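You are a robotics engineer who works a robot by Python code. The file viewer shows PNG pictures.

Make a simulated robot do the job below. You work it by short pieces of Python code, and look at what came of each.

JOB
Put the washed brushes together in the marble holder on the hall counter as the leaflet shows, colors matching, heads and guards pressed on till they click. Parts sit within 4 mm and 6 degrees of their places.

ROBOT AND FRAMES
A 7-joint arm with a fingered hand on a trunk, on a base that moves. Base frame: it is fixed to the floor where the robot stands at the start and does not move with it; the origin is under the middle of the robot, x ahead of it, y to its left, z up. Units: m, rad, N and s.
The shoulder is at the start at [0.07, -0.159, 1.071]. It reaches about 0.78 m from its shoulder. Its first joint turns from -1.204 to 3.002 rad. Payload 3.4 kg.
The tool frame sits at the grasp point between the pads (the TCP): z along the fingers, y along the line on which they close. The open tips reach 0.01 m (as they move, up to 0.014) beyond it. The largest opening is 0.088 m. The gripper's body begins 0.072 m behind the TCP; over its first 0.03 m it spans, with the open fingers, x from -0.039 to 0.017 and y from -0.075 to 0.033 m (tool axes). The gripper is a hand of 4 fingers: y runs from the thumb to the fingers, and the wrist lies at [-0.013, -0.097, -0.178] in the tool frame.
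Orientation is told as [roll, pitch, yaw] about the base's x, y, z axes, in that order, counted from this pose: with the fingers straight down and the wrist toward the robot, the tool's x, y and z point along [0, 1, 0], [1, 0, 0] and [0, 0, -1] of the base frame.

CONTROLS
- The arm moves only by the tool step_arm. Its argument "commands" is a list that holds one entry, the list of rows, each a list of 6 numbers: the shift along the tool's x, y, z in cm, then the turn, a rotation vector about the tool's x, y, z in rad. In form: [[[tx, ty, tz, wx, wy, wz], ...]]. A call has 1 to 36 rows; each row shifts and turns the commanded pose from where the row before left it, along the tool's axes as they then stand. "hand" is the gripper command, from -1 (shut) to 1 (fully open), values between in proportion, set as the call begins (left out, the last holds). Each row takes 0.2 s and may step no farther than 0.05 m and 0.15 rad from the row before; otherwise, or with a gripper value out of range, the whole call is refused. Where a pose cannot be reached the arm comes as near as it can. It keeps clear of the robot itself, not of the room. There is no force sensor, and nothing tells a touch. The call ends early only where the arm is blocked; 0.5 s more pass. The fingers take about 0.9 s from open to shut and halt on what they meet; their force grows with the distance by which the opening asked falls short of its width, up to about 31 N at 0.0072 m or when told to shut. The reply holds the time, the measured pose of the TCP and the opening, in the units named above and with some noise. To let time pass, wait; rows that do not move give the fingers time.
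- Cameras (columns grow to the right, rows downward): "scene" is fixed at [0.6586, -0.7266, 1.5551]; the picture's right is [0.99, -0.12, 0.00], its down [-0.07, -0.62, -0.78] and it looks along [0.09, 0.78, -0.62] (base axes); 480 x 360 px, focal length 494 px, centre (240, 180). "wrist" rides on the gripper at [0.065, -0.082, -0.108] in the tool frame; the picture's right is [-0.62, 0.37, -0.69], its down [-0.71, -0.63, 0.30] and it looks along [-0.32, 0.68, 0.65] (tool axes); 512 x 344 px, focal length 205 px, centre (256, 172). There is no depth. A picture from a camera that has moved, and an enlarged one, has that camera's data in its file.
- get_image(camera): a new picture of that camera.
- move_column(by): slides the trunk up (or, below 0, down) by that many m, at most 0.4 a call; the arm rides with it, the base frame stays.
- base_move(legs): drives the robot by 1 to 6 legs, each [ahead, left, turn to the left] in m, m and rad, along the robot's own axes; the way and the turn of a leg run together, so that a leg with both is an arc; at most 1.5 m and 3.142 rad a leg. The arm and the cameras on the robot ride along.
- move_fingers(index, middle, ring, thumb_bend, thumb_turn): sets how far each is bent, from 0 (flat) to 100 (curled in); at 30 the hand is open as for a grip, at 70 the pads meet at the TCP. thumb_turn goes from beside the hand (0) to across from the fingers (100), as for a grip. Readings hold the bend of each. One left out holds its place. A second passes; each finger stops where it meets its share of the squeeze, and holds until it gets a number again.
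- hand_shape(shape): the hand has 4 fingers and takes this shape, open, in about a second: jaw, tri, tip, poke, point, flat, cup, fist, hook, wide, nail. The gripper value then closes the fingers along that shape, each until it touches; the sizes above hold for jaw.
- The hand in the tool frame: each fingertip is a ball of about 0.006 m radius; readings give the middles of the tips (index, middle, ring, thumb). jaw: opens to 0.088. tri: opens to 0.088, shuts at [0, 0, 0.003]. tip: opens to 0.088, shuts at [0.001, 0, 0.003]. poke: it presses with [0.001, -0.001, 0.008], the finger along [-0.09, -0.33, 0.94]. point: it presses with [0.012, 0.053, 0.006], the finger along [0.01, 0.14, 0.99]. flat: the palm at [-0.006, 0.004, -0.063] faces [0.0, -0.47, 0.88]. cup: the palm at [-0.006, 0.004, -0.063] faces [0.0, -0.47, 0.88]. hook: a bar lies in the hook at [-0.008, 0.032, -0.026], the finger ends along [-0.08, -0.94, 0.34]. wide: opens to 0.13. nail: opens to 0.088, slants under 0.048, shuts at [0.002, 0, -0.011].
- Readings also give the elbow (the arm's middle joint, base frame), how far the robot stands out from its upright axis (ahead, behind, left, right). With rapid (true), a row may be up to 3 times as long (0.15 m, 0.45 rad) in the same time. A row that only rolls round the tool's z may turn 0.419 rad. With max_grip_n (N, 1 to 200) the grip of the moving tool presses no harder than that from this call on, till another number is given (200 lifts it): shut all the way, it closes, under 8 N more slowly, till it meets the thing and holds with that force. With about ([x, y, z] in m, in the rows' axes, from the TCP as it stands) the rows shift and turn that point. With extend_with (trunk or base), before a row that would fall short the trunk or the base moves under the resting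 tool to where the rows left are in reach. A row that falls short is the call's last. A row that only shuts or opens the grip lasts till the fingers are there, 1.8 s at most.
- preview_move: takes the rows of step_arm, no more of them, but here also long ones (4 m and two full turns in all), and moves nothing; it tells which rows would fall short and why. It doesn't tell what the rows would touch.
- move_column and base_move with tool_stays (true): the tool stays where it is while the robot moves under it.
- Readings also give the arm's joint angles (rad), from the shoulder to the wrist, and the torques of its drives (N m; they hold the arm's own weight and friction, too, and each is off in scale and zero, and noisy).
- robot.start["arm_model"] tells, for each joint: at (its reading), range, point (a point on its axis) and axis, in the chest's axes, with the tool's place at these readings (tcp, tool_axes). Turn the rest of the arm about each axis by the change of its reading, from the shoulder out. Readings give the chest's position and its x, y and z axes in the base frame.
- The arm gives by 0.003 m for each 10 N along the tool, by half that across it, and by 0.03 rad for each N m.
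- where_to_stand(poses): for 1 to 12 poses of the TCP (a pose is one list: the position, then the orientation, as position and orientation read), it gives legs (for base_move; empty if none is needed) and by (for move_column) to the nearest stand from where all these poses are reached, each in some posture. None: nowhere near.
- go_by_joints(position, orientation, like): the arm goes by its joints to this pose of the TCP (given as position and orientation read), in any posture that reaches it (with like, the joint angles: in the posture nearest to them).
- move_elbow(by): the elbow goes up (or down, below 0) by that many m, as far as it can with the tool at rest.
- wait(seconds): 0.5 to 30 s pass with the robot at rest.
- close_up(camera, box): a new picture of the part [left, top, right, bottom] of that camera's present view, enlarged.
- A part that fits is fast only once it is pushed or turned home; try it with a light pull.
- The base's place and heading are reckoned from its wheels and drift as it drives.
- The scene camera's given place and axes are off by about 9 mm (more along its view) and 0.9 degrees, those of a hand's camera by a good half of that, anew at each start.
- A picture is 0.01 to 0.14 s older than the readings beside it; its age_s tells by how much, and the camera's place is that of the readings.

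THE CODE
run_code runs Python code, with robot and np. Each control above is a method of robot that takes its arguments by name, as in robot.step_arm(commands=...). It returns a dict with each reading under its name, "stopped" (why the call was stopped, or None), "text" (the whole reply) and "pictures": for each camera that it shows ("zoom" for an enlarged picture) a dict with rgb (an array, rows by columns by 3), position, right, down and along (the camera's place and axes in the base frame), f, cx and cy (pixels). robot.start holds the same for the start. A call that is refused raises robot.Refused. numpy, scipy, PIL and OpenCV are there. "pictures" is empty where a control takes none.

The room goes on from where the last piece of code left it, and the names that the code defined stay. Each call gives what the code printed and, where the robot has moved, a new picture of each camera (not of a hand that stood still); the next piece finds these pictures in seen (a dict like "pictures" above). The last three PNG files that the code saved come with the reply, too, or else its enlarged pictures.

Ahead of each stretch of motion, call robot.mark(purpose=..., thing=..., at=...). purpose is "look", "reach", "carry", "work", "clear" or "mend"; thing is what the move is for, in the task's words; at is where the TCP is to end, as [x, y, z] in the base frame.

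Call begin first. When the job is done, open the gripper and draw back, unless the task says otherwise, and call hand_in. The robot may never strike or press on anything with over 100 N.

Request:
begin()

```text
The code runs in /workdir/runs/start0.
t: 0.0
position: [0.5227, -0.1672, 1.0665]
orientation: [0.003, 0.0, 0.001]
finger_gap: 0.0877
shape: jaw
bend: [30.0, 30.0, 30.0, 30.0, 97.0]
fingertips: [[0.0051, 0.0491, 0.0017], [-0.0081, 0.0494, 0.0033], [-0.0231, 0.0508, -0.0002], [0.0001, -0.0492, 0.0009]]
joint angles: [2.957, -0.009, -0.068, 1.822, 0.12, -0.494, -0.145]
joint torques: [7.06, -0.2, 0.32, -4.75, 0.07, 0.49, 0.0]
elbow: [0.1487, -0.1574, 1.3423]
trunk travel left (down, up): [-0.694, 0.146]
robot x, y, heading: [0.0006, -0.002, 0.002]
stands out: [0.587, 0.225, 0.222, 0.222]
chest position: [0.0011, -0.0007, 1.0705]
chest axes: [[1.0, 0.0, -0.0004], [0.0, 1.0, 0.0009], [0.0004, -0.0009, 1.0]]
at 0 s; pictures: scene, wrist
```

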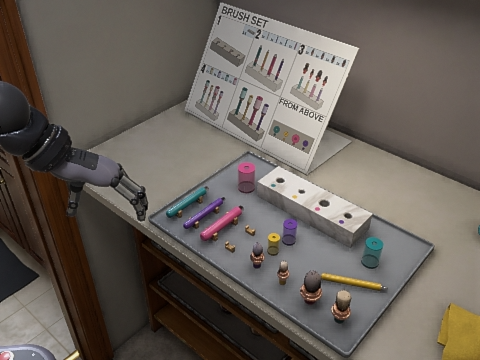

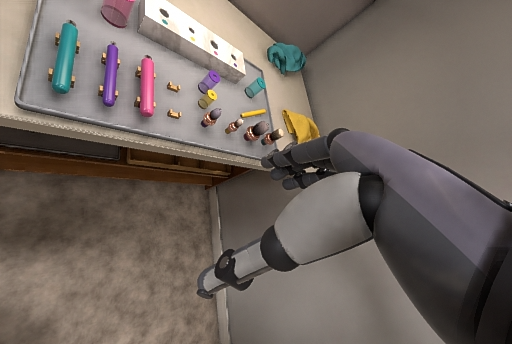

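```python
import numpy as np, json
from PIL import Image
print(robot.start.keys())
print(robot.start['arm_model'])
for k,v in robot.start['pictures'].items():
    print(k,{a:b for a,b in v.items() if a!='rgb'})
r=robot.close_up(camera='scene',box=[180,0,370,180])
print(r['text'])
Image.fromarray(r['pictures']['zoom']['rgb']).save('a.png')
r=robot.close_up(camera='scene',box=[140,140,300,280])
Image.fromarray(r['pictures']['zoom']['rgb']).save('b.png')
r=robot.close_up(camera='scene',box=[235,195,415,340])
Image.fromarray(r['pictures']['zoom']['rgb']).save('c.png')
```

```text
dict_keys(['stopped', 'text', 't', 'position', 'orientation', 'finger_gap', 'shape', 'bend', 'fingertips', 'joint angles', 'joint torques', 'elbow', 'trunk travel left (down, up)', 'robot x, y, heading', 'stands out', 'chest position', 'chest axes', 'pictures', 'arm_model'])
{'at': [2.95729, -0.0082, -0.06789, 1.82212, 0.11956, -0.4934, -0.14521], 'range': [[-1.15192, 2.96706], [-0.40143, 2.56563], [-2.56563, 2.56563], [0.03491, 2.51327], [-2.86234, 2.86234], [-2.00713, 2.00713], [-3.00197, 3.00197]], 'point': [[0.0696, -0.0912, 0.0004], [0.0696, -0.1579, 0.0004], [0.0849, -0.1571, 0.0829], [0.1488, -0.1573, 0.2702], [0.2454, -0.1639, 0.2568], [0.4252, -0.1774, 0.1732], [0.4584, -0.1774, 0.1293]], 'axis': [[0.0, -1.0, 0.0009], [0.9831, -0.0002, -0.1828], [0.1828, 0.0091, 0.9831], [0.0652, 0.9976, -0.0214], [0.9047, -0.0681, -0.4206], [-0.115, -0.9896, -0.087], [0.6024, 0.0002, -0.7982]], 'slides': [False, False, False, False, False, False, False], 'tcp': [0.5222, -0.1648, -0.0046], 'tool_axes': [[-0.0006, 1.0, -0.0002], [1.0, 0.0006, 0.0008], [0.0008, -0.0002, -1.0]]}
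scene {'position': array([ 0.6586, -0.7266,  1.5551]), 'right': array([ 0.9933, -0.1157,  0.    ]), 'down': array([-0.0718, -0.6162, -0.7843]), 'along': array([ 0.0907,  0.7791, -0.6203]), 'f': 494.5, 'cx': 240.0, 'cy': 180.0, 'age_s': 0.091}
wrist {'position': array([ 0.4412, -0.102 ,  1.175 ]), 'right': array([ 0.3684, -0.6209,  0.6919]), 'down': array([-0.6298, -0.7141, -0.3056]), 'along': array([ 0.6838, -0.3232, -0.6541]), 'f': 204.6, 'cx': 256.0, 'cy': 172.0, 'age_s': 0.111}
2.00 times; it has an f, cx and cy of its own
at 0 s; pictures: a.png, b.png, c.png
```

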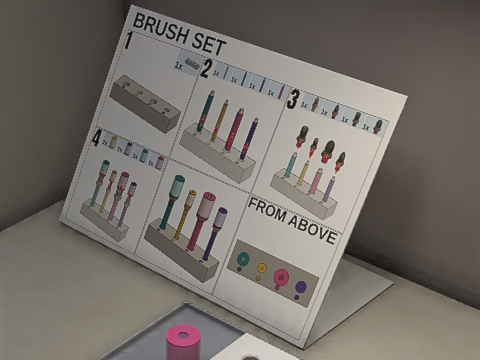

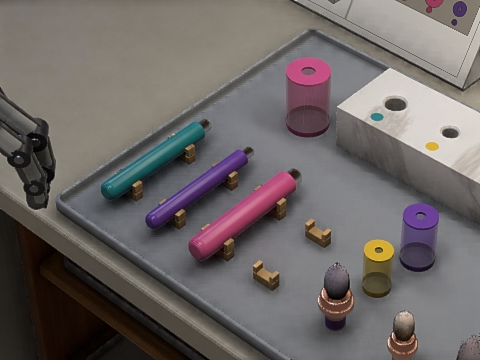

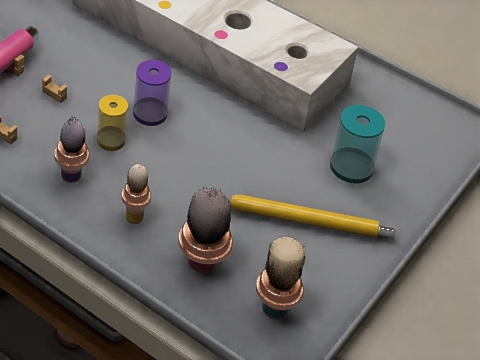

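```python
def zoom(cam,box,name=None,scale=1):
    r=robot.close_up(camera=cam,box=[float(x) for x in box])
    p=r['pictures']['zoom']
    if name:
        im=Image.fromarray(p['rgb'])
        if scale!=1: im=im.resize((int(im.width*scale),int(im.height*scale)),Image.LANCZOS)
        im.save(name)
    return p
p1=zoom('scene',[235,25,315,85],'a.png',2)
p2=zoom('scene',[280,42,360,115],'b.png',2)
p3=zoom('scene',[185,60,285,145],'c.png',2)
```

```text
at 0 s; pictures: a.png, b.png, c.png
```

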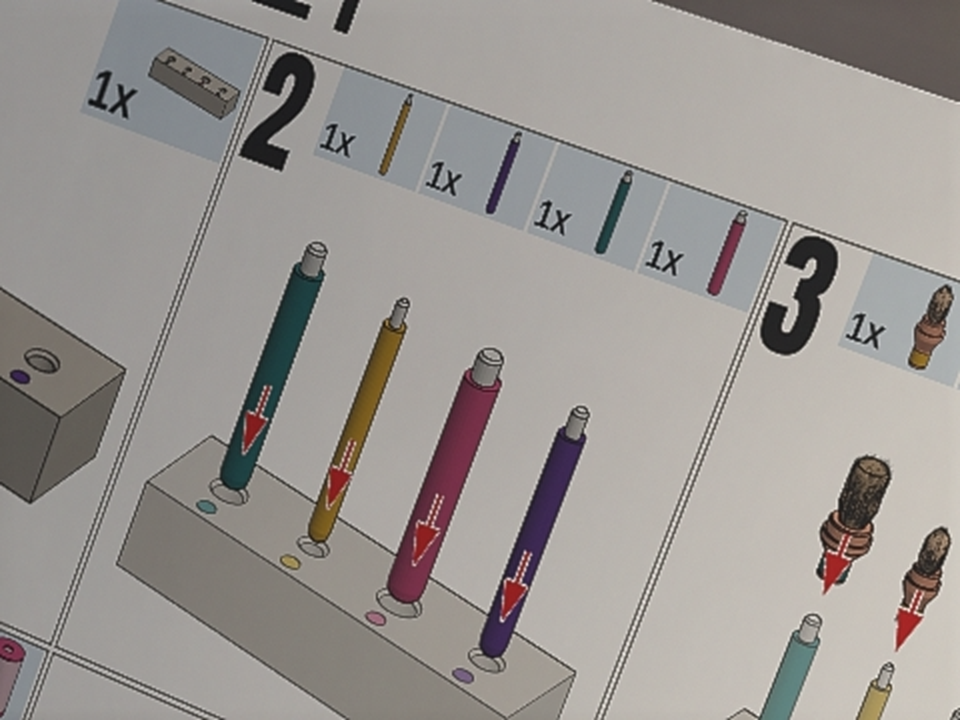

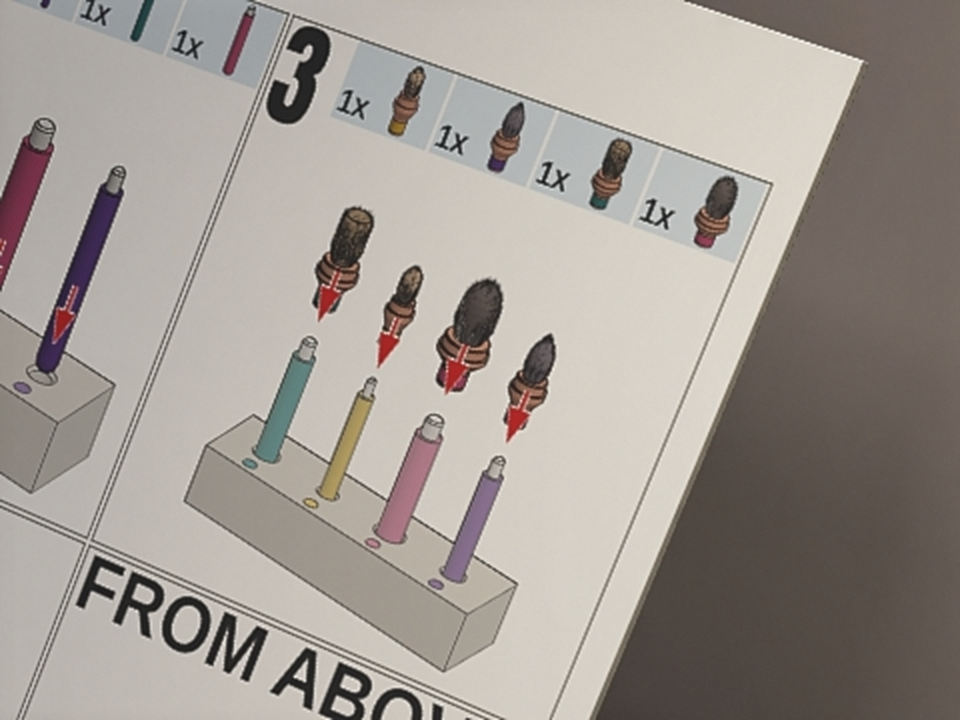

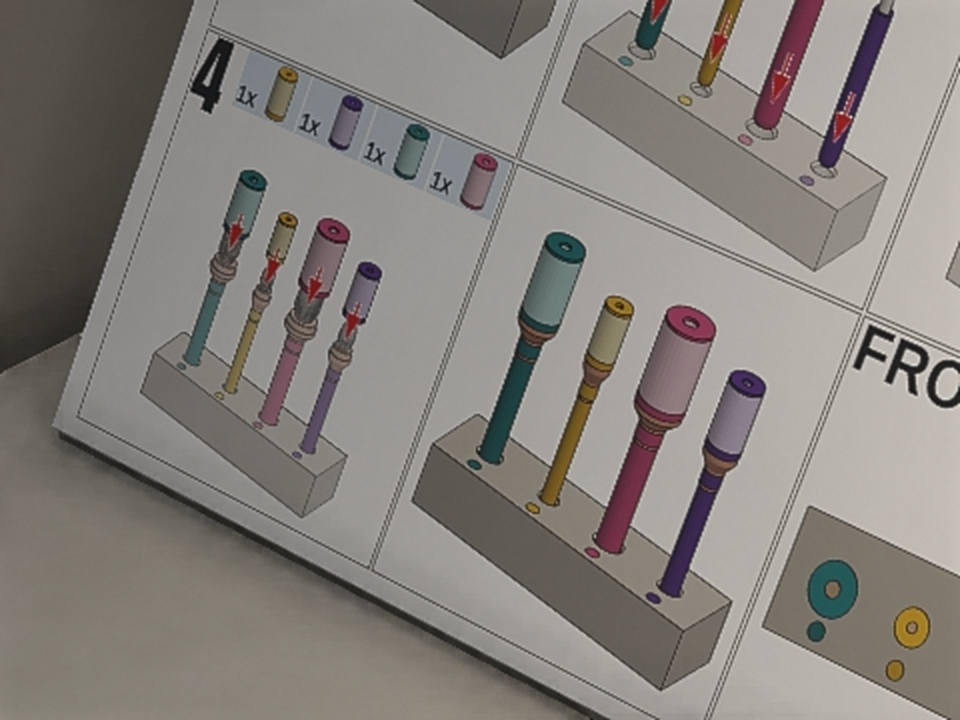

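```python
Z={}
Z['s_handles']=zoom('scene',[160,175,256,247],'a.png',2)
Z['s_holderL']=zoom('scene',[230,155,326,227],'b.png',2)
Z['s_holderR']=zoom('scene',[300,190,396,270],'c.png',2)
for k,p in Z.items(): print(k,p['rgb'].shape,p['f'],p['cx'],p['cy'])
```

```text
s_handles (360, 480, 3) 2472.7 400.0 25.0
s_holderL (360, 480, 3) 2472.7 50.0 125.0
s_holderR (360, 480, 3) 2225.5 -246.0 -45.0
at 0 s; pictures: a.png, b.png, c.png
```

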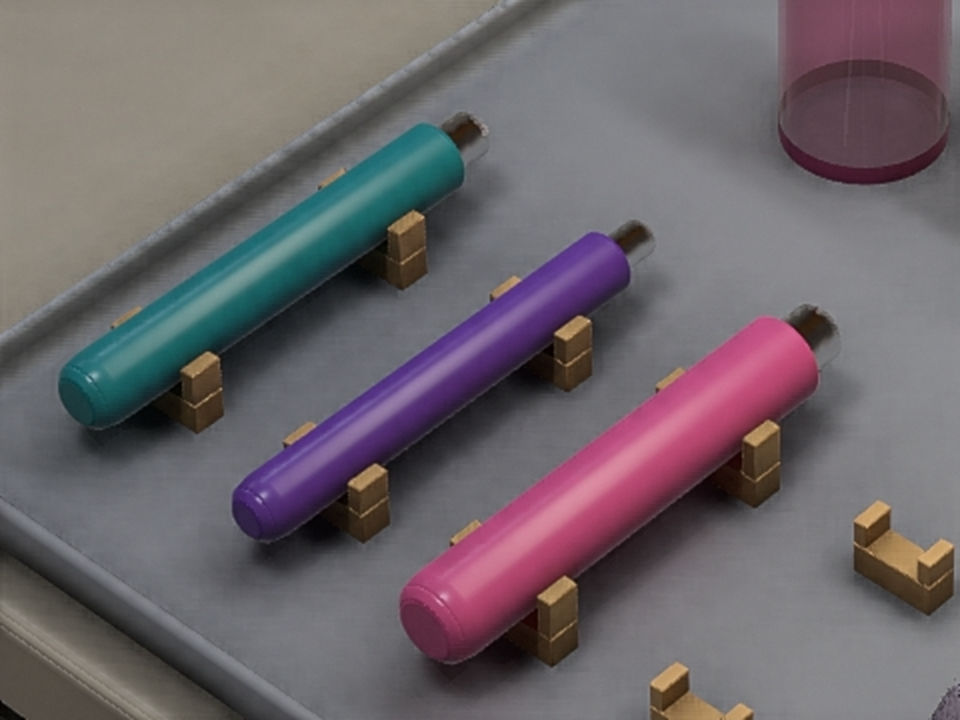

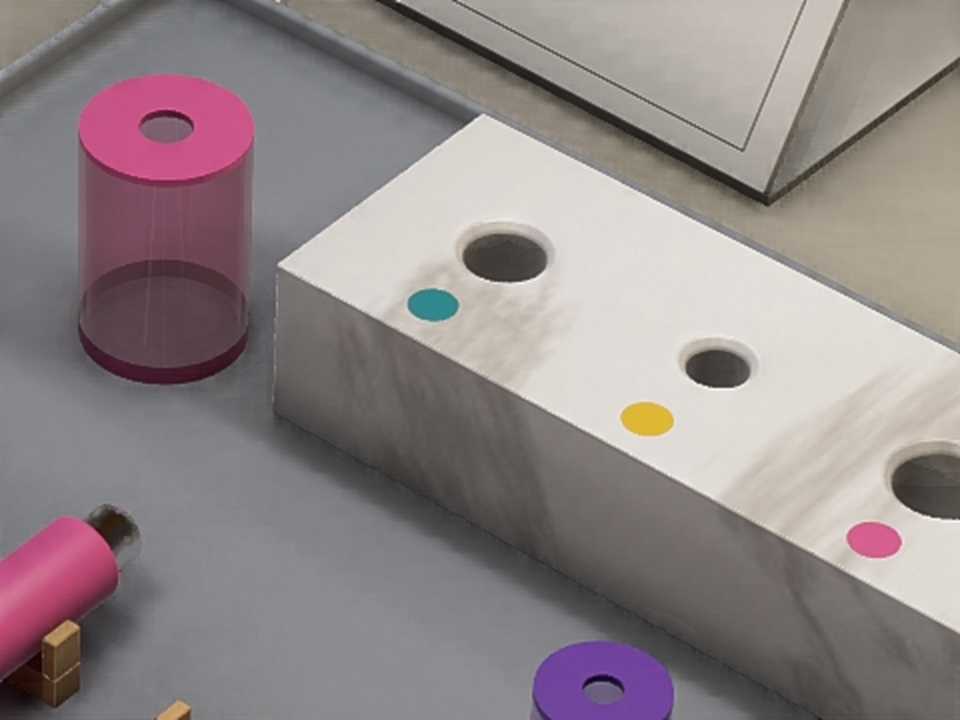

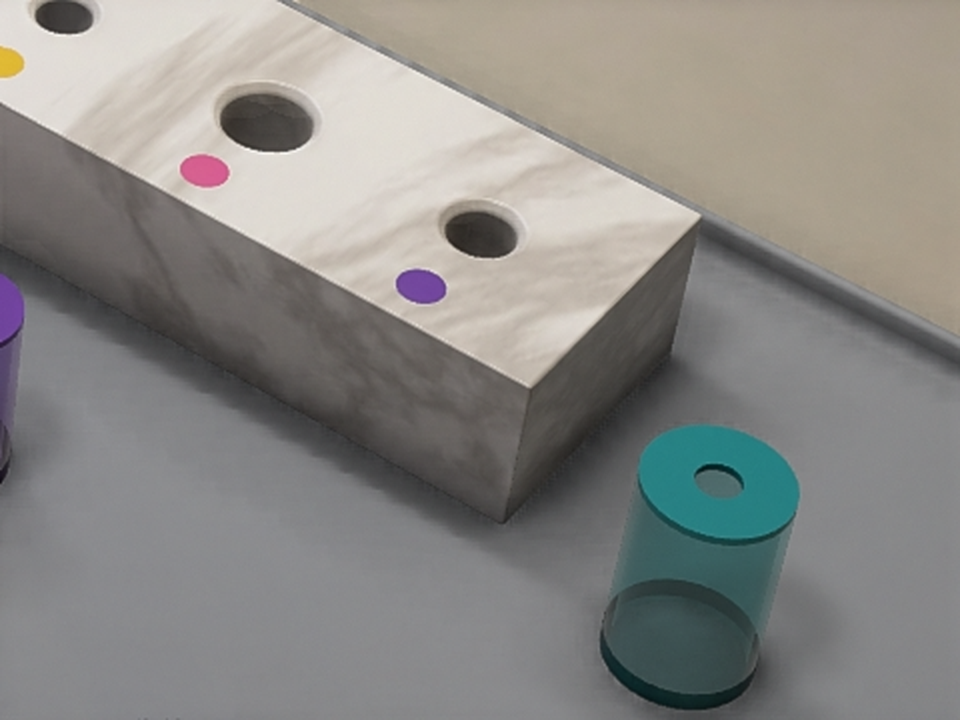

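```python
Z['w_handles']=zoom('wrist',[35,10,195,125],'a.png',2)
Z['w_holder']=zoom('wrist',[130,0,270,100],'b.png',2)
Z['w_heads']=zoom('wrist',[185,65,305,155],'c.png',2)
for k,p in Z.items(): print(k,p['rgb'].shape,p['f'],p['cx'],p['cy'])
```

```text
s_handles (360, 480, 3) 2472.7 400.0 25.0
s_holderL (360, 480, 3) 2472.7 50.0 125.0
s_holderR (360, 480, 3) 2225.5 -246.0 -45.0
w_handles (344, 512, 3) 612.0 677.8 484.6
w_holder (344, 512, 3) 703.7 448.6 591.7
w_heads (344, 512, 3) 781.9 298.0 409.0
at 0 s; pictures: a.png, b.png, c.png
```

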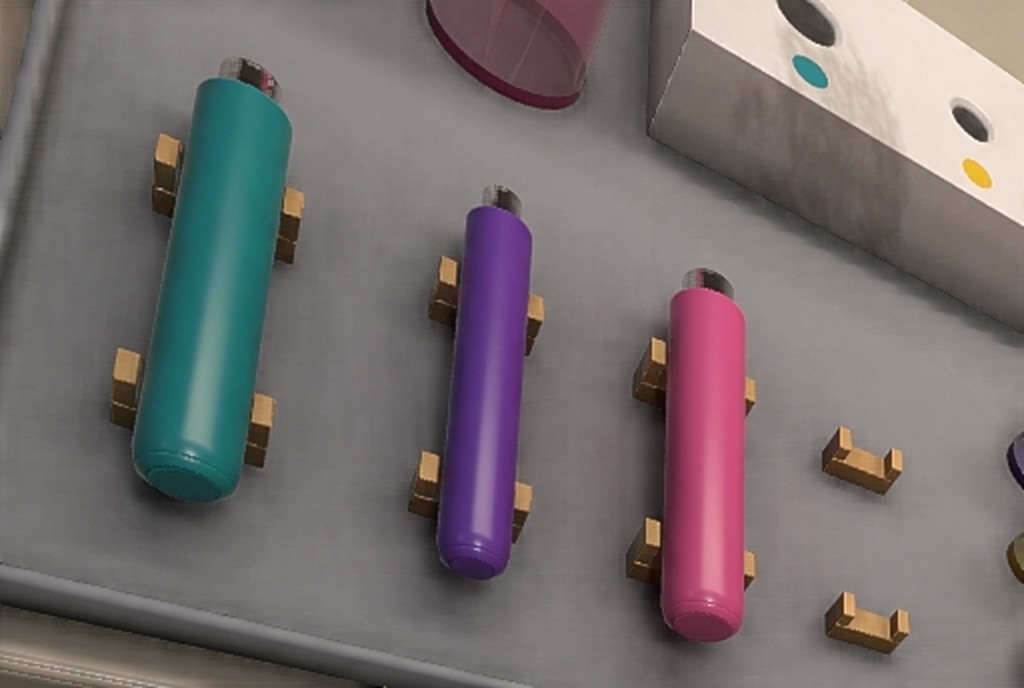

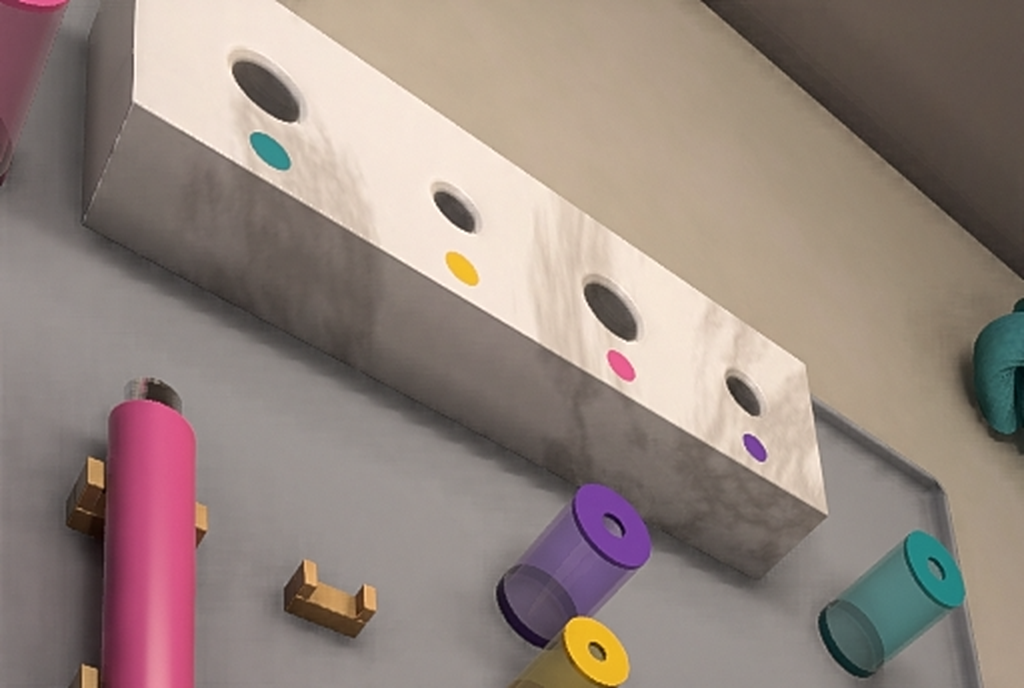

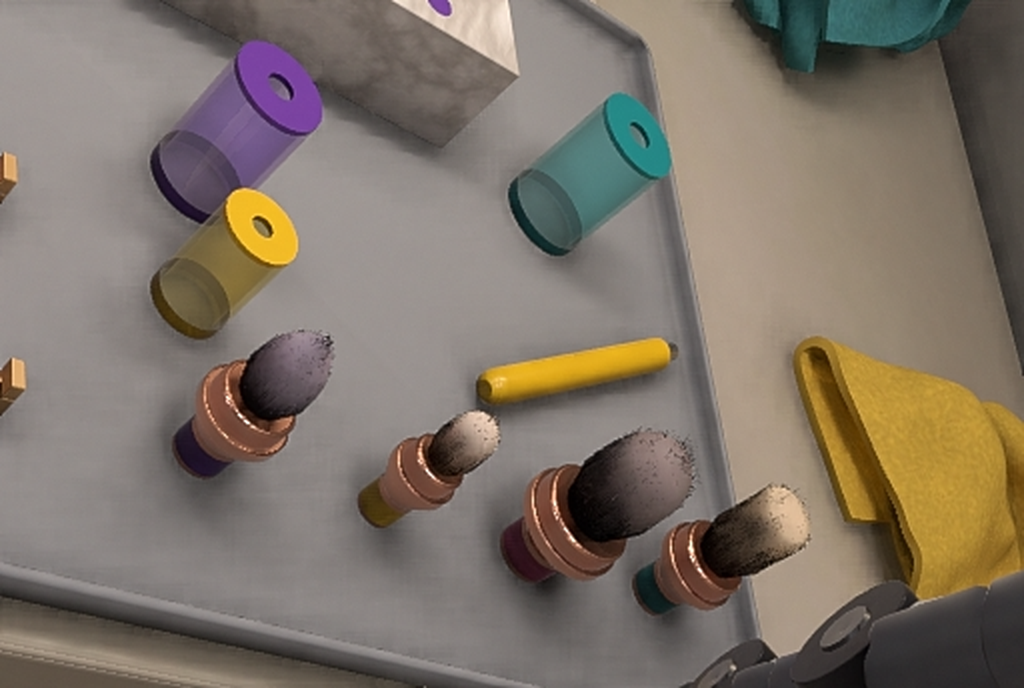

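```python
Z['s_heads']=zoom('scene',[240,210,320,290],'a.png',2)
Z['s_heads2']=zoom('scene',[295,255,391,330],'b.png',2)
Z['s_hand']=zoom('scene',[50,140,170,230],'c.png',2)
def ray(p,u,v,s=2):
    d=p['along']+p['right']*((u/s-p['cx'])/p['f'])+p['down']*((v/s-p['cy'])/p['f'])
    return np.array(p['position']),d/np.linalg.norm(d)
def tri(rays):
    A=np.zeros((3,3));b=np.zeros(3)
    for o,d in rays:
        M=np.eye(3)-np.outer(d,d);A+=M;b+=M@o
    X=np.linalg.solve(A,b)
    return X,[np.linalg.norm(np.cross(X-o,d)) for o,d in rays]
def onz(r,z):
    o,d=r; return o+d*(z-o[2])/d[2]
np.set_printoptions(precision=4,suppress=True)
M={
'dot_teal':[('s_holderL',433,305),('w_holder',270,151)],
'dot_yel':[('s_holderL',647,419),('w_holder',462,269)],
'dot_pink':[('s_holderR',205,171),('w_holder',621,365)],
'dot_pur':[('s_holderR',421,286),('w_holder',755,448)],
'c_top_L':[('s_holderL',278,265),('w_holder',135,102)],
'c_bot_L':[('s_holderL',274,411),('w_holder',84,222)],
'c_top_R':[('s_holderR',530,388),('w_holder',828,514)],
'c_bot_R':[('s_holderR',503,523),('w_holder',761,578)],
'c_top_RR':[('s_holderR',701,215),('w_holder',805,364)],
'g_teal':[('s_holderR',719,481),('w_holder',935,568)],
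'g_pur':[('s_holderL',603,688),('w_holder',613,525)],
'h_teal_end':[('s_handles',80,400),('w_handles',186,484)],
'h_pur_end':[('s_handles',248,517),('w_handles',473,566)],
'h_pink_end':[('s_handles',425,631),('w_handles',702,627)],
}
for k,v in M.items():
    print(k,*tri([ray(Z[n],u,w) for n,u,w in v]))
```

```text
dot_teal [0.8249 0.0848 0.8869] [np.float64(0.0004733575910981881), np.float64(0.00047335759109841657)]
dot_yel [0.8627 0.0415 0.8874] [np.float64(0.0006058021669925251), np.float64(0.0006058021669925808)]
dot_pink [ 0.9007 -0.0012  0.8877] [np.float64(0.0004743401558330244), np.float64(0.00047434015583297344)]
dot_pur [ 0.9383 -0.0442  0.8881] [np.float64(0.0006794314683948836), np.float64(0.0006794314683949684)]
c_top_L [0.7939 0.1029 0.8863] [np.float64(0.0005592619297019173), np.float64(0.0005592619297018031)]
c_bot_L [0.794  0.1031 0.8447] [np.float64(0.0005229750057375647), np.float64(0.0005229750057374353)]
c_top_R [ 0.953  -0.0769  0.8876] [np.float64(0.00042549820409978716), np.float64(0.00042549820409983036)]
c_bot_R [ 0.9528 -0.0773  0.8471] [np.float64(0.00032443782521100517), np.float64(0.00032443782521083506)]
c_top_RR [ 1.0068 -0.0284  0.8879] [np.float64(0.00034157003288008166), np.float64(0.00034157003287994066)]
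g_teal [ 0.9793 -0.117   0.8969] [np.float64(0.0006261703887310607), np.float64(0.0006261703887308084)]
g_pur [ 0.8364 -0.042   0.8914] [np.float64(0.0009195013535581481), np.float64(0.0009195013535582969)]
h_teal_end [0.5967 0.0459 0.8591] [np.float64(0.0019426078372861665), np.float64(0.0019426078372861049)]
h_pur_end [0.6306 0.0072 0.859 ] [np.float64(0.001618368435311203), np.float64(0.0016183684353109013)]
h_pink_end [ 0.6644 -0.0315  0.8613] [np.float64(0.0014644096244891367), np.float64(0.001464409624489122)]
at 0 s; pictures: a.png, b.png, c.png
```

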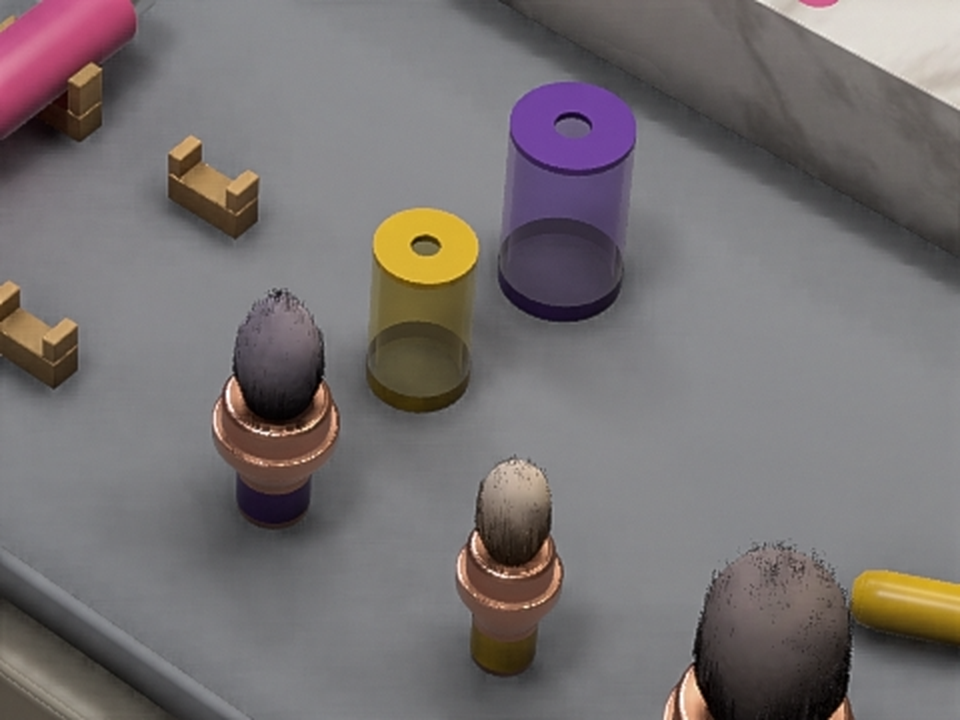

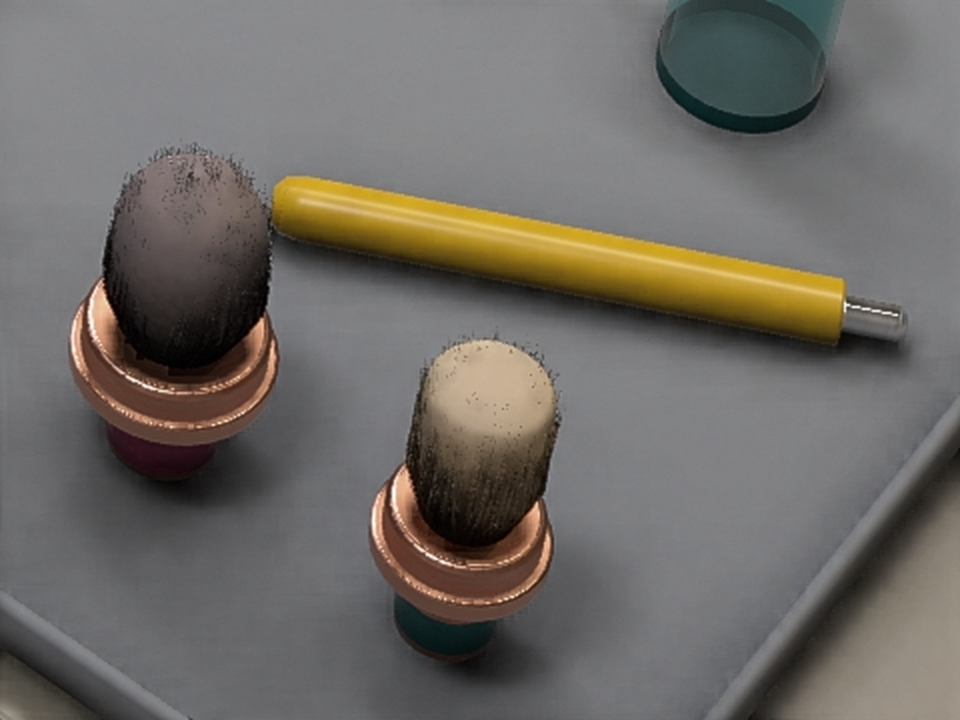

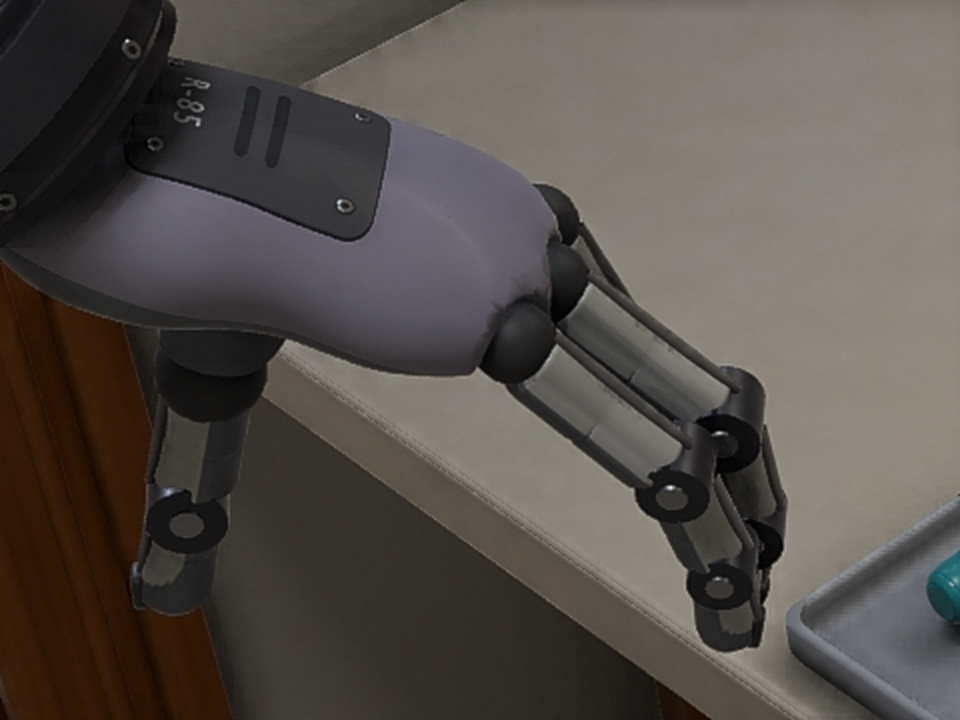

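```python
M2={
'g_yel':[('s_heads',425,244),('w_heads',263,226)],
'g_pur2':[('s_heads',573,124),('w_heads',281,86)],
'hd_pur_top':[('s_heads',280,300),('w_heads',326,338)],
'hd_yel_top':[('s_heads',516,466),('w_heads',494,419)],
'hd_pink_top':[('s_heads2',193,175),('w_heads',680,455)],
'hd_teal_top':[('s_heads2',491,385),('w_heads',787,510)],
'hd_pur_col':[('s_heads',276,427),('w_heads',243,412)],
'hd_yel_col':[('s_heads',510,573),('w_heads',423,473)],
'hd_pink_col':[('s_heads2',174,351),('w_heads',574,523)],
'hd_teal_col':[('s_heads2',461,540),('w_heads',700,566)],
'yel_end':[('s_heads2',275,207),('w_heads',484,389)],
'yel_sh':[('s_heads2',842,312),('w_heads',664,352)],
'teal_sh':[('s_handles',439,157),('w_handles',245,113)],
'pur_sh':[('s_handles',608,261),('w_handles',500,229)],
'pink_sh':[('s_handles',786,355),('w_handles',709,312)],
'rest_a':[('s_heads',236,237),('w_handles',884,494)],
'rest_b':[('s_heads',56,388),('w_handles',890,654)],
}
P={}
for k,v in {**M,**M2}.items():
    X,e=tri([ray(Z[n],u,w) for n,u,w in v]);P[k]=X
U=P['dot_pur']-P['dot_teal'];U[2]=0;U/=np.linalg.norm(U);N=np.array([-U[1],U[0],0])
O=(P['c_top_L']+P['c_top_RR'])/2
print(U,N,O,np.degrees(np.arctan2(U[1],U[0])))
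for k,X in P.items(): print(k,X,np.array([(X-O)@U,(X-O)@N]))
r=robot.get_image(camera='wrist');print(r.keys());print(r['text'])
for i in range(5):
    r=robot.get_image(camera='wrist');p=r['pictures']['wrist'];print(p['position'],p['along'])
Z['w_f']=zoom('wrist',[250,120,350,200],'a.png',2)
Z['w_t']=zoom('wrist',[180,220,290,310],'b.png',2)
Z['s_all']=zoom('scene',[0,100,330,360],'c.png',2)
```

```text
[ 0.6601 -0.7512  0.    ] [0.7512 0.6601 0.    ] [0.9004 0.0372 0.8871] -48.693160837640086
dot_teal [0.8249 0.0848 0.8869] [-0.0855 -0.0253]
dot_yel [0.8627 0.0415 0.8874] [-0.0281 -0.0255]
dot_pink [ 0.9007 -0.0012  0.8877] [ 0.0291 -0.0251]
dot_pur [ 0.9383 -0.0442  0.8881] [ 0.0863 -0.0253]
c_top_L [0.7939 0.1029 0.8863] [-0.1196 -0.0366]
c_bot_L [0.794  0.1031 0.8447] [-0.1197 -0.0365]
c_top_R [ 0.953  -0.0769  0.8876] [ 0.1205 -0.0358]
c_bot_R [ 0.9528 -0.0773  0.8471] [ 0.1206 -0.0362]
c_top_RR [ 1.0068 -0.0284  0.8879] [0.1196 0.0366]
g_teal [ 0.9793 -0.117   0.8969] [ 0.1679 -0.0425]
g_pur [ 0.8364 -0.042   0.8914] [ 0.0173 -0.1003]
h_teal_end [0.5967 0.0459 0.8591] [-0.2069 -0.2224]
h_pur_end [0.6306 0.0072 0.859 ] [-0.1555 -0.2224]
h_pink_end [ 0.6644 -0.0315  0.8613] [-0.1041 -0.2226]
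g_yel [ 0.7998 -0.0677  0.8847] [ 0.0125 -0.1448]
g_pur2 [ 0.8365 -0.0421  0.8916] [ 0.0174 -0.1003]
hd_pur_top [ 0.7638 -0.1004  0.906 ] [ 0.0133 -0.1934]
hd_yel_top [ 0.8039 -0.1459  0.9012] [ 0.0739 -0.1934]
hd_pink_top [ 0.8438 -0.1916  0.9174] [ 0.1346 -0.1936]
hd_teal_top [ 0.8856 -0.2362  0.9102] [ 0.1956 -0.1916]
hd_pur_col [ 0.7635 -0.1004  0.868 ] [ 0.0131 -0.1936]
hd_yel_col [ 0.804  -0.146   0.8689] [ 0.0741 -0.1933]
hd_pink_col [ 0.8445 -0.192   0.8698] [ 0.1353 -0.1933]
hd_teal_col [ 0.8849 -0.2379  0.8698] [ 0.1965 -0.1932]
yel_end [ 0.8771 -0.1449  0.8505] [ 0.1215 -0.1377]
yel_sh [ 0.9753 -0.1845  0.8545] [ 0.216  -0.0901]
teal_sh [0.6763 0.1183 0.8584] [-0.2088 -0.1147]
pur_sh [0.7104 0.0793 0.8583] [-0.1569 -0.1149]
pink_sh [0.7447 0.0407 0.8621] [-0.1054 -0.1147]
rest_a [ 0.7664 -0.0215  0.8448] [-0.0443 -0.1395]
rest_b [ 0.721  -0.0628  0.8446] [-0.0432 -0.2008]
dict_keys(['stopped', 'text', 'taken', 'pictures'])
taken
[ 0.4412 -0.102   1.175 ] [ 0.6838 -0.3232 -0.6541]
[ 0.4412 -0.102   1.175 ] [ 0.6838 -0.3232 -0.6541]
[ 0.4412 -0.102   1.175 ] [ 0.6838 -0.3232 -0.6541]
[ 0.4412 -0.102   1.175 ] [ 0.6838 -0.3232 -0.6541]
[ 0.4412 -0.102   1.175 ] [ 0.6838 -0.3232 -0.6541]
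at 0 s; pictures: a.png, b.png, c.png
```

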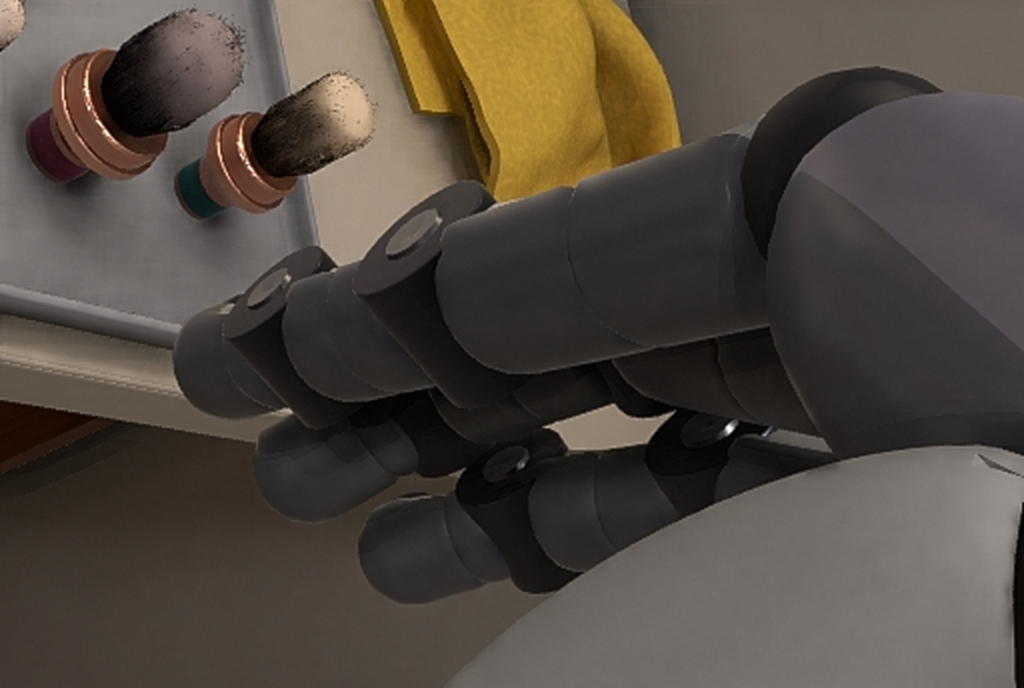

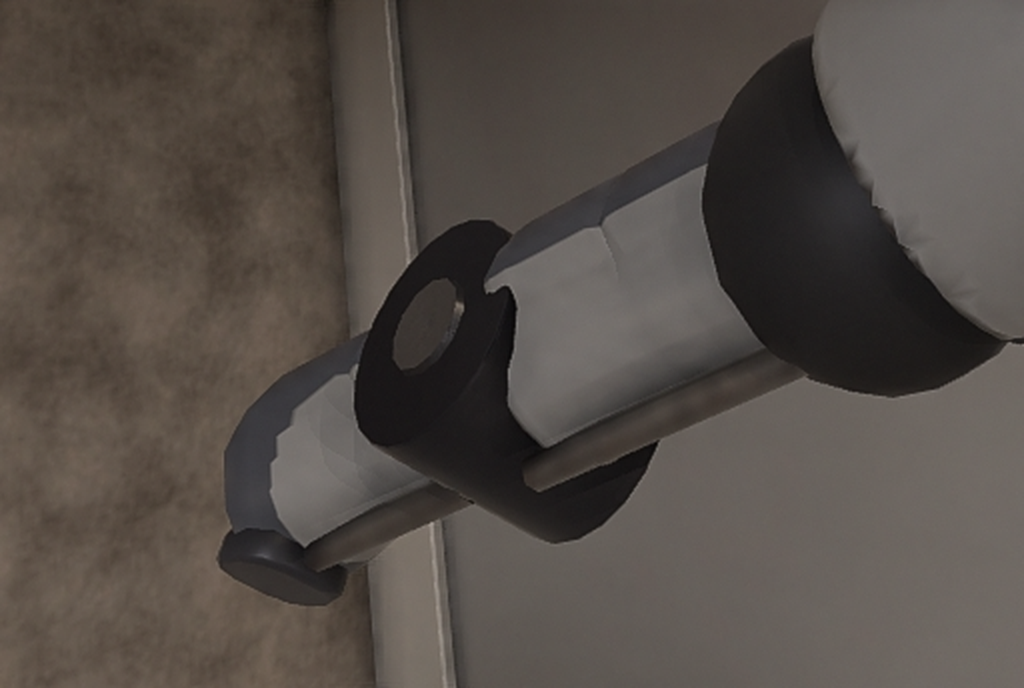

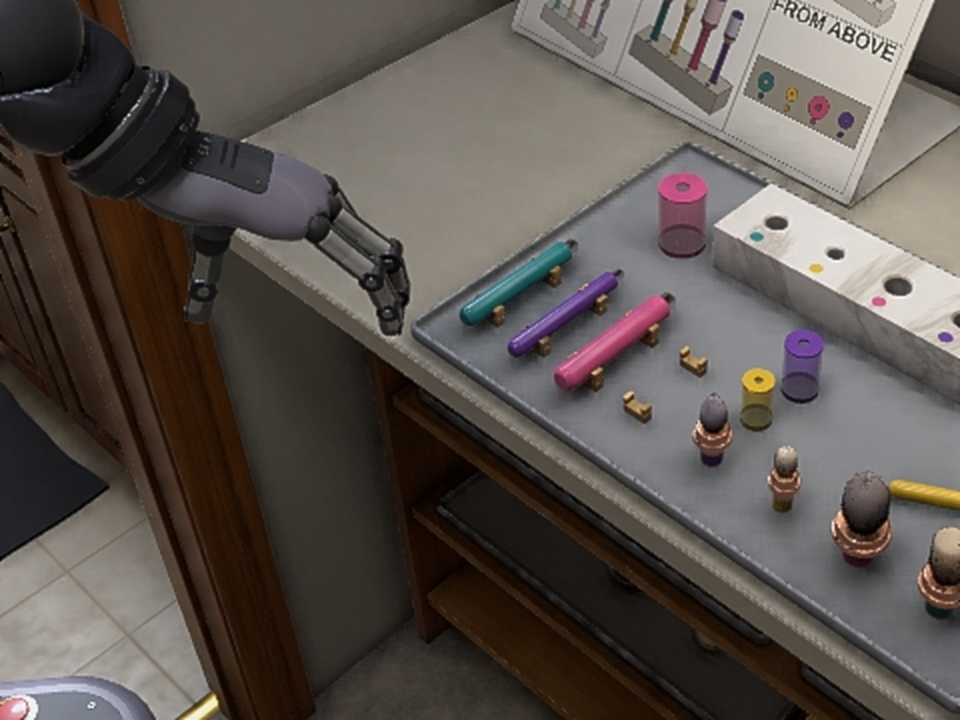

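```python
from scipy.spatial.transform import Rotation as Rot
from scipy.optimize import least_squares
AM=robot.start['arm_model']
q0=np.array(AM['at']);QR=np.array(AM['range']);PT=np.array(AM['point']);AX=np.array(AM['axis']);AX/=np.linalg.norm(AX,axis=1)[:,None]
T0=np.array(AM['tcp']);R0m=np.array(AM['tool_axes']).T
def rod(a,t):
    K=np.array([[0,-a[2],a[1]],[a[2],0,-a[0]],[-a[1],a[0],0]]);return np.eye(3)+np.sin(t)*K+(1-np.cos(t))*K@K
def fk(q,full=False):
    R=np.eye(3);t=np.zeros(3);pts=[];axs=[]
    for i in range(7):
        pts.append(R@PT[i]+t);axs.append(R@AX[i])
        Ri=rod(AX[i],q[i]-q0[i]);t=t+R@(PT[i]-Ri@PT[i]);R=R@Ri
    p=R@T0+t;Rt=R@R0m
    if full:return p,Rt,np.array(pts),np.array(axs)
    return p,Rt
def jac(q):
    p,R,pts,axs=fk(q,True)
    return np.vstack([np.cross(axs,p-pts).T,axs.T]),p,R
def ik(p,R,q,it=60,w=0.05):
    q=q.copy();mid=QR.mean(1);half=(QR[:,1]-QR[:,0])/2
    for k in range(it):
        J,pc,Rc=jac(q)
        e=np.r_[p-pc,0.3*Rot.from_matrix(R@Rc.T).as_rotvec()];J=J*np.array([1,1,1,.3,.3,.3])[:,None]
        Jp=J.T@np.linalg.inv(J@J.T+1e-4*np.eye(6))
        g=-((q-mid)/half)**5*w*(k<it-8)
        dq=Jp@e+(np.eye(7)-Jp@J)@g
        n=np.abs(dq).max()
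        if n>0.3:dq*=0.3/n
        q=np.clip(q+dq,QR[:,0],QR[:,1])
    return q,np.linalg.norm(e)
RB=np.array([[0,1,0],[1,0,0],[0,0,-1.]]).T
def R_of(o): return Rot.from_euler('xyz',o).as_matrix()@RB
def o_of(R): return Rot.from_matrix(R@RB.T).as_euler('xyz')
UP=np.array([0,0,1.])
def R_pick(a,phi):
    x=np.cos(phi)*a-np.sin(phi)*UP;z=-np.sin(phi)*a-np.cos(phi)*UP;return np.c_[x,np.cross(z,x),z]
def R_ins(h,phi):
    x=np.cos(phi)*UP+np.sin(phi)*h;z=-np.sin(phi)*UP+np.cos(phi)*h;return np.c_[x,np.cross(z,x),z]
def R_down(y):
    z=-UP;return np.c_[np.cross(y,z),y,z]
def W(u,n,z): return np.array([O[0],O[1],0])+u*U+n*N+z*UP
def hdir(deg): return np.array([np.cos(np.radians(deg)),np.sin(np.radians(deg)),0])
phi=np.radians(20)
ay=P['yel_sh']-P['yel_end'];ay[2]=0;ay/=np.linalg.norm(ay);print(np.degrees(np.arctan2(ay[1],ay[0])))
poses={'pk_teal':(W(-.208,-.15,.86),R_pick(N,phi)),'pk_pink':(W(-.105,-.15,.86),R_pick(N,phi)),
'pk_yel':(P['yel_end']+ay*.075,R_pick(ay,phi)),
'in_teal':(W(-.086,0,.925),R_ins(N,phi)),'in_pur':(W(.086,0,.925),R_ins(N,phi)),'in_teal_hi':(W(-.086,0,1.0),R_ins(N,phi)),'in_pur_hi':(W(.086,0,1.0),R_ins(N,phi)),
'hd_pur':(W(.013,-.193,.868),R_down(N)),'hd_teal':(W(.196,-.193,.868),R_down(N)),
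'g_pink':(W(-.16,-.04,.885),R_down(N)),'g_teal':(W(.168,-.043,.885),R_down(N)),
'top_teal':(W(-.086,0,1.09),R_down(N)),'top_pur':(W(.086,0,1.09),R_down(N)),'top_pur_lo':(W(.086,0,.98),R_down(N))}
def tobase(p,R,b,hz):
    Rz=rod(UP,b[2]);return Rz.T@(p-np.array([b[0],b[1],hz])),Rz.T@R
import time
t0=time.time()
for bu in [-.35,-.25,-.15]:
  for hd in [0,20,41]:
    for hz in [1.0705]:
        c=W(bu,-.56,0);b=[c[0],c[1],np.radians(hd)]
        out=[]
        for k,(p,R) in poses.items():
            q,e=ik(*tobase(p,R,b,hz),q0,40)
            m=np.minimum(q-QR[:,0],QR[:,1]-q)
            out.append('%s:%s'%(k,'X%.0f'%(e*1000) if e>0.002 else '%.2f/j%d'%(m.min(),m.argmin()+1)))
        print(bu,hd,hz,np.round(b,2),' '.join(out))
print(time.time()-t0)
```

```text
-21.980288540905942
-0.35 0 1.0705 [ 0.25 -0.07  0.  ] pk_teal:X51 pk_pink:X2 pk_yel:X143 in_teal:0.18/j2 in_pur:0.47/j2 in_teal_hi:0.19/j2 in_pur_hi:0.44/j2 hd_pur:0.58/j1 hd_teal:0.89/j2 g_pink:X8 g_teal:X24 top_teal:0.07/j2 top_pur:X43 top_pur_lo:X20
-0.35 20 1.0705 [ 0.25 -0.07  0.35] pk_teal:0.06/j2 pk_pink:0.10/j2 pk_yel:X94 in_teal:0.45/j2 in_pur:0.85/j4 in_teal_hi:0.43/j2 in_pur_hi:0.64/j1 hd_pur:0.31/j1 hd_teal:0.51/j1 g_pink:0.24/j2 g_teal:0.79/j4 top_teal:0.40/j2 top_pur:0.47/j4 top_pur_lo:0.70/j2
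-0.35 41 1.0705 [ 0.25 -0.07  0.72] pk_teal:0.13/j2 pk_pink:0.10/j2 pk_yel:X56 in_teal:0.41/j4 in_pur:0.48/j1 in_teal_hi:0.36/j4 in_pur_hi:0.20/j1 hd_pur:X115 hd_teal:0.08/j1 g_pink:0.38/j1 g_teal:0.50/j1 top_teal:0.14/j1 top_pur:0.32/j1 top_pur_lo:0.38/j1
-0.25 0 1.0705 [ 0.31 -0.14  0.  ] pk_teal:X160 pk_pink:X48 pk_yel:X96 in_teal:0.05/j2 in_pur:0.31/j2 in_teal_hi:0.06/j2 in_pur_hi:0.29/j2 hd_pur:0.40/j2 hd_teal:0.70/j1 g_pink:X84 g_teal:0.39/j2 top_teal:0.00/j2 top_pur:X7 top_pur_lo:0.18/j2
-0.25 20 1.0705 [ 0.31 -0.14  0.35] pk_teal:X8 pk_pink:0.06/j2 pk_yel:X46 in_teal:0.22/j2 in_pur:0.65/j2 in_teal_hi:0.24/j2 in_pur_hi:0.58/j1 hd_pur:0.20/j4 hd_teal:0.34/j1 g_pink:X16 g_teal:0.74/j1 top_teal:0.25/j2 top_pur:0.50/j1 top_pur_lo:0.55/j2
-0.25 41 1.0705 [ 0.31 -0.14  0.72] pk_teal:0.10/j2 pk_pink:0.13/j2 pk_yel:0.10/j6 in_teal:0.47/j4 in_pur:0.45/j4 in_teal_hi:0.41/j4 in_pur_hi:0.31/j1 hd_pur:0.01/j4 hd_teal:X30 g_pink:0.23/j2 g_teal:0.34/j1 top_teal:0.12/j1 top_pur:0.19/j1 top_pur_lo:0.29/j1
-0.15 0 1.0705 [ 0.38 -0.22  0.  ] pk_teal:X281 pk_pink:X156 pk_yel:X100 in_teal:X66 in_pur:0.14/j2 in_teal_hi:X64 in_pur_hi:0.16/j2 hd_pur:0.14/j2 hd_teal:0.55/j1 g_pink:X172 g_teal:0.25/j2 top_teal:X63 top_pur:0.05/j2 top_pur_lo:0.07/j2
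-0.15 20 1.0705 [ 0.38 -0.22  0.35] pk_teal:X118 pk_pink:X6 pk_yel:X10 in_teal:0.07/j2 in_pur:0.38/j2 in_teal_hi:0.09/j2 in_pur_hi:0.36/j2 hd_pur:0.13/j4 hd_teal:0.30/j1 g_pink:X88 g_teal:0.59/j2 top_teal:0.10/j2 top_pur:0.36/j2 top_pur_lo:0.35/j2
-0.15 41 1.0705 [ 0.38 -0.22  0.72] pk_teal:0.02/j2 pk_pink:0.10/j2 pk_yel:0.31/j6 in_teal:0.23/j2 in_pur:0.41/j4 in_teal_hi:0.25/j2 in_pur_hi:0.36/j4 hd_pur:X64 hd_teal:X85 g_pink:X30 g_teal:0.34/j1 top_teal:0.13/j1 top_pur:0.13/j1 top_pur_lo:0.27/j1
6.043938159942627
at 0 s; pictures: none, as the robot has not moved
```

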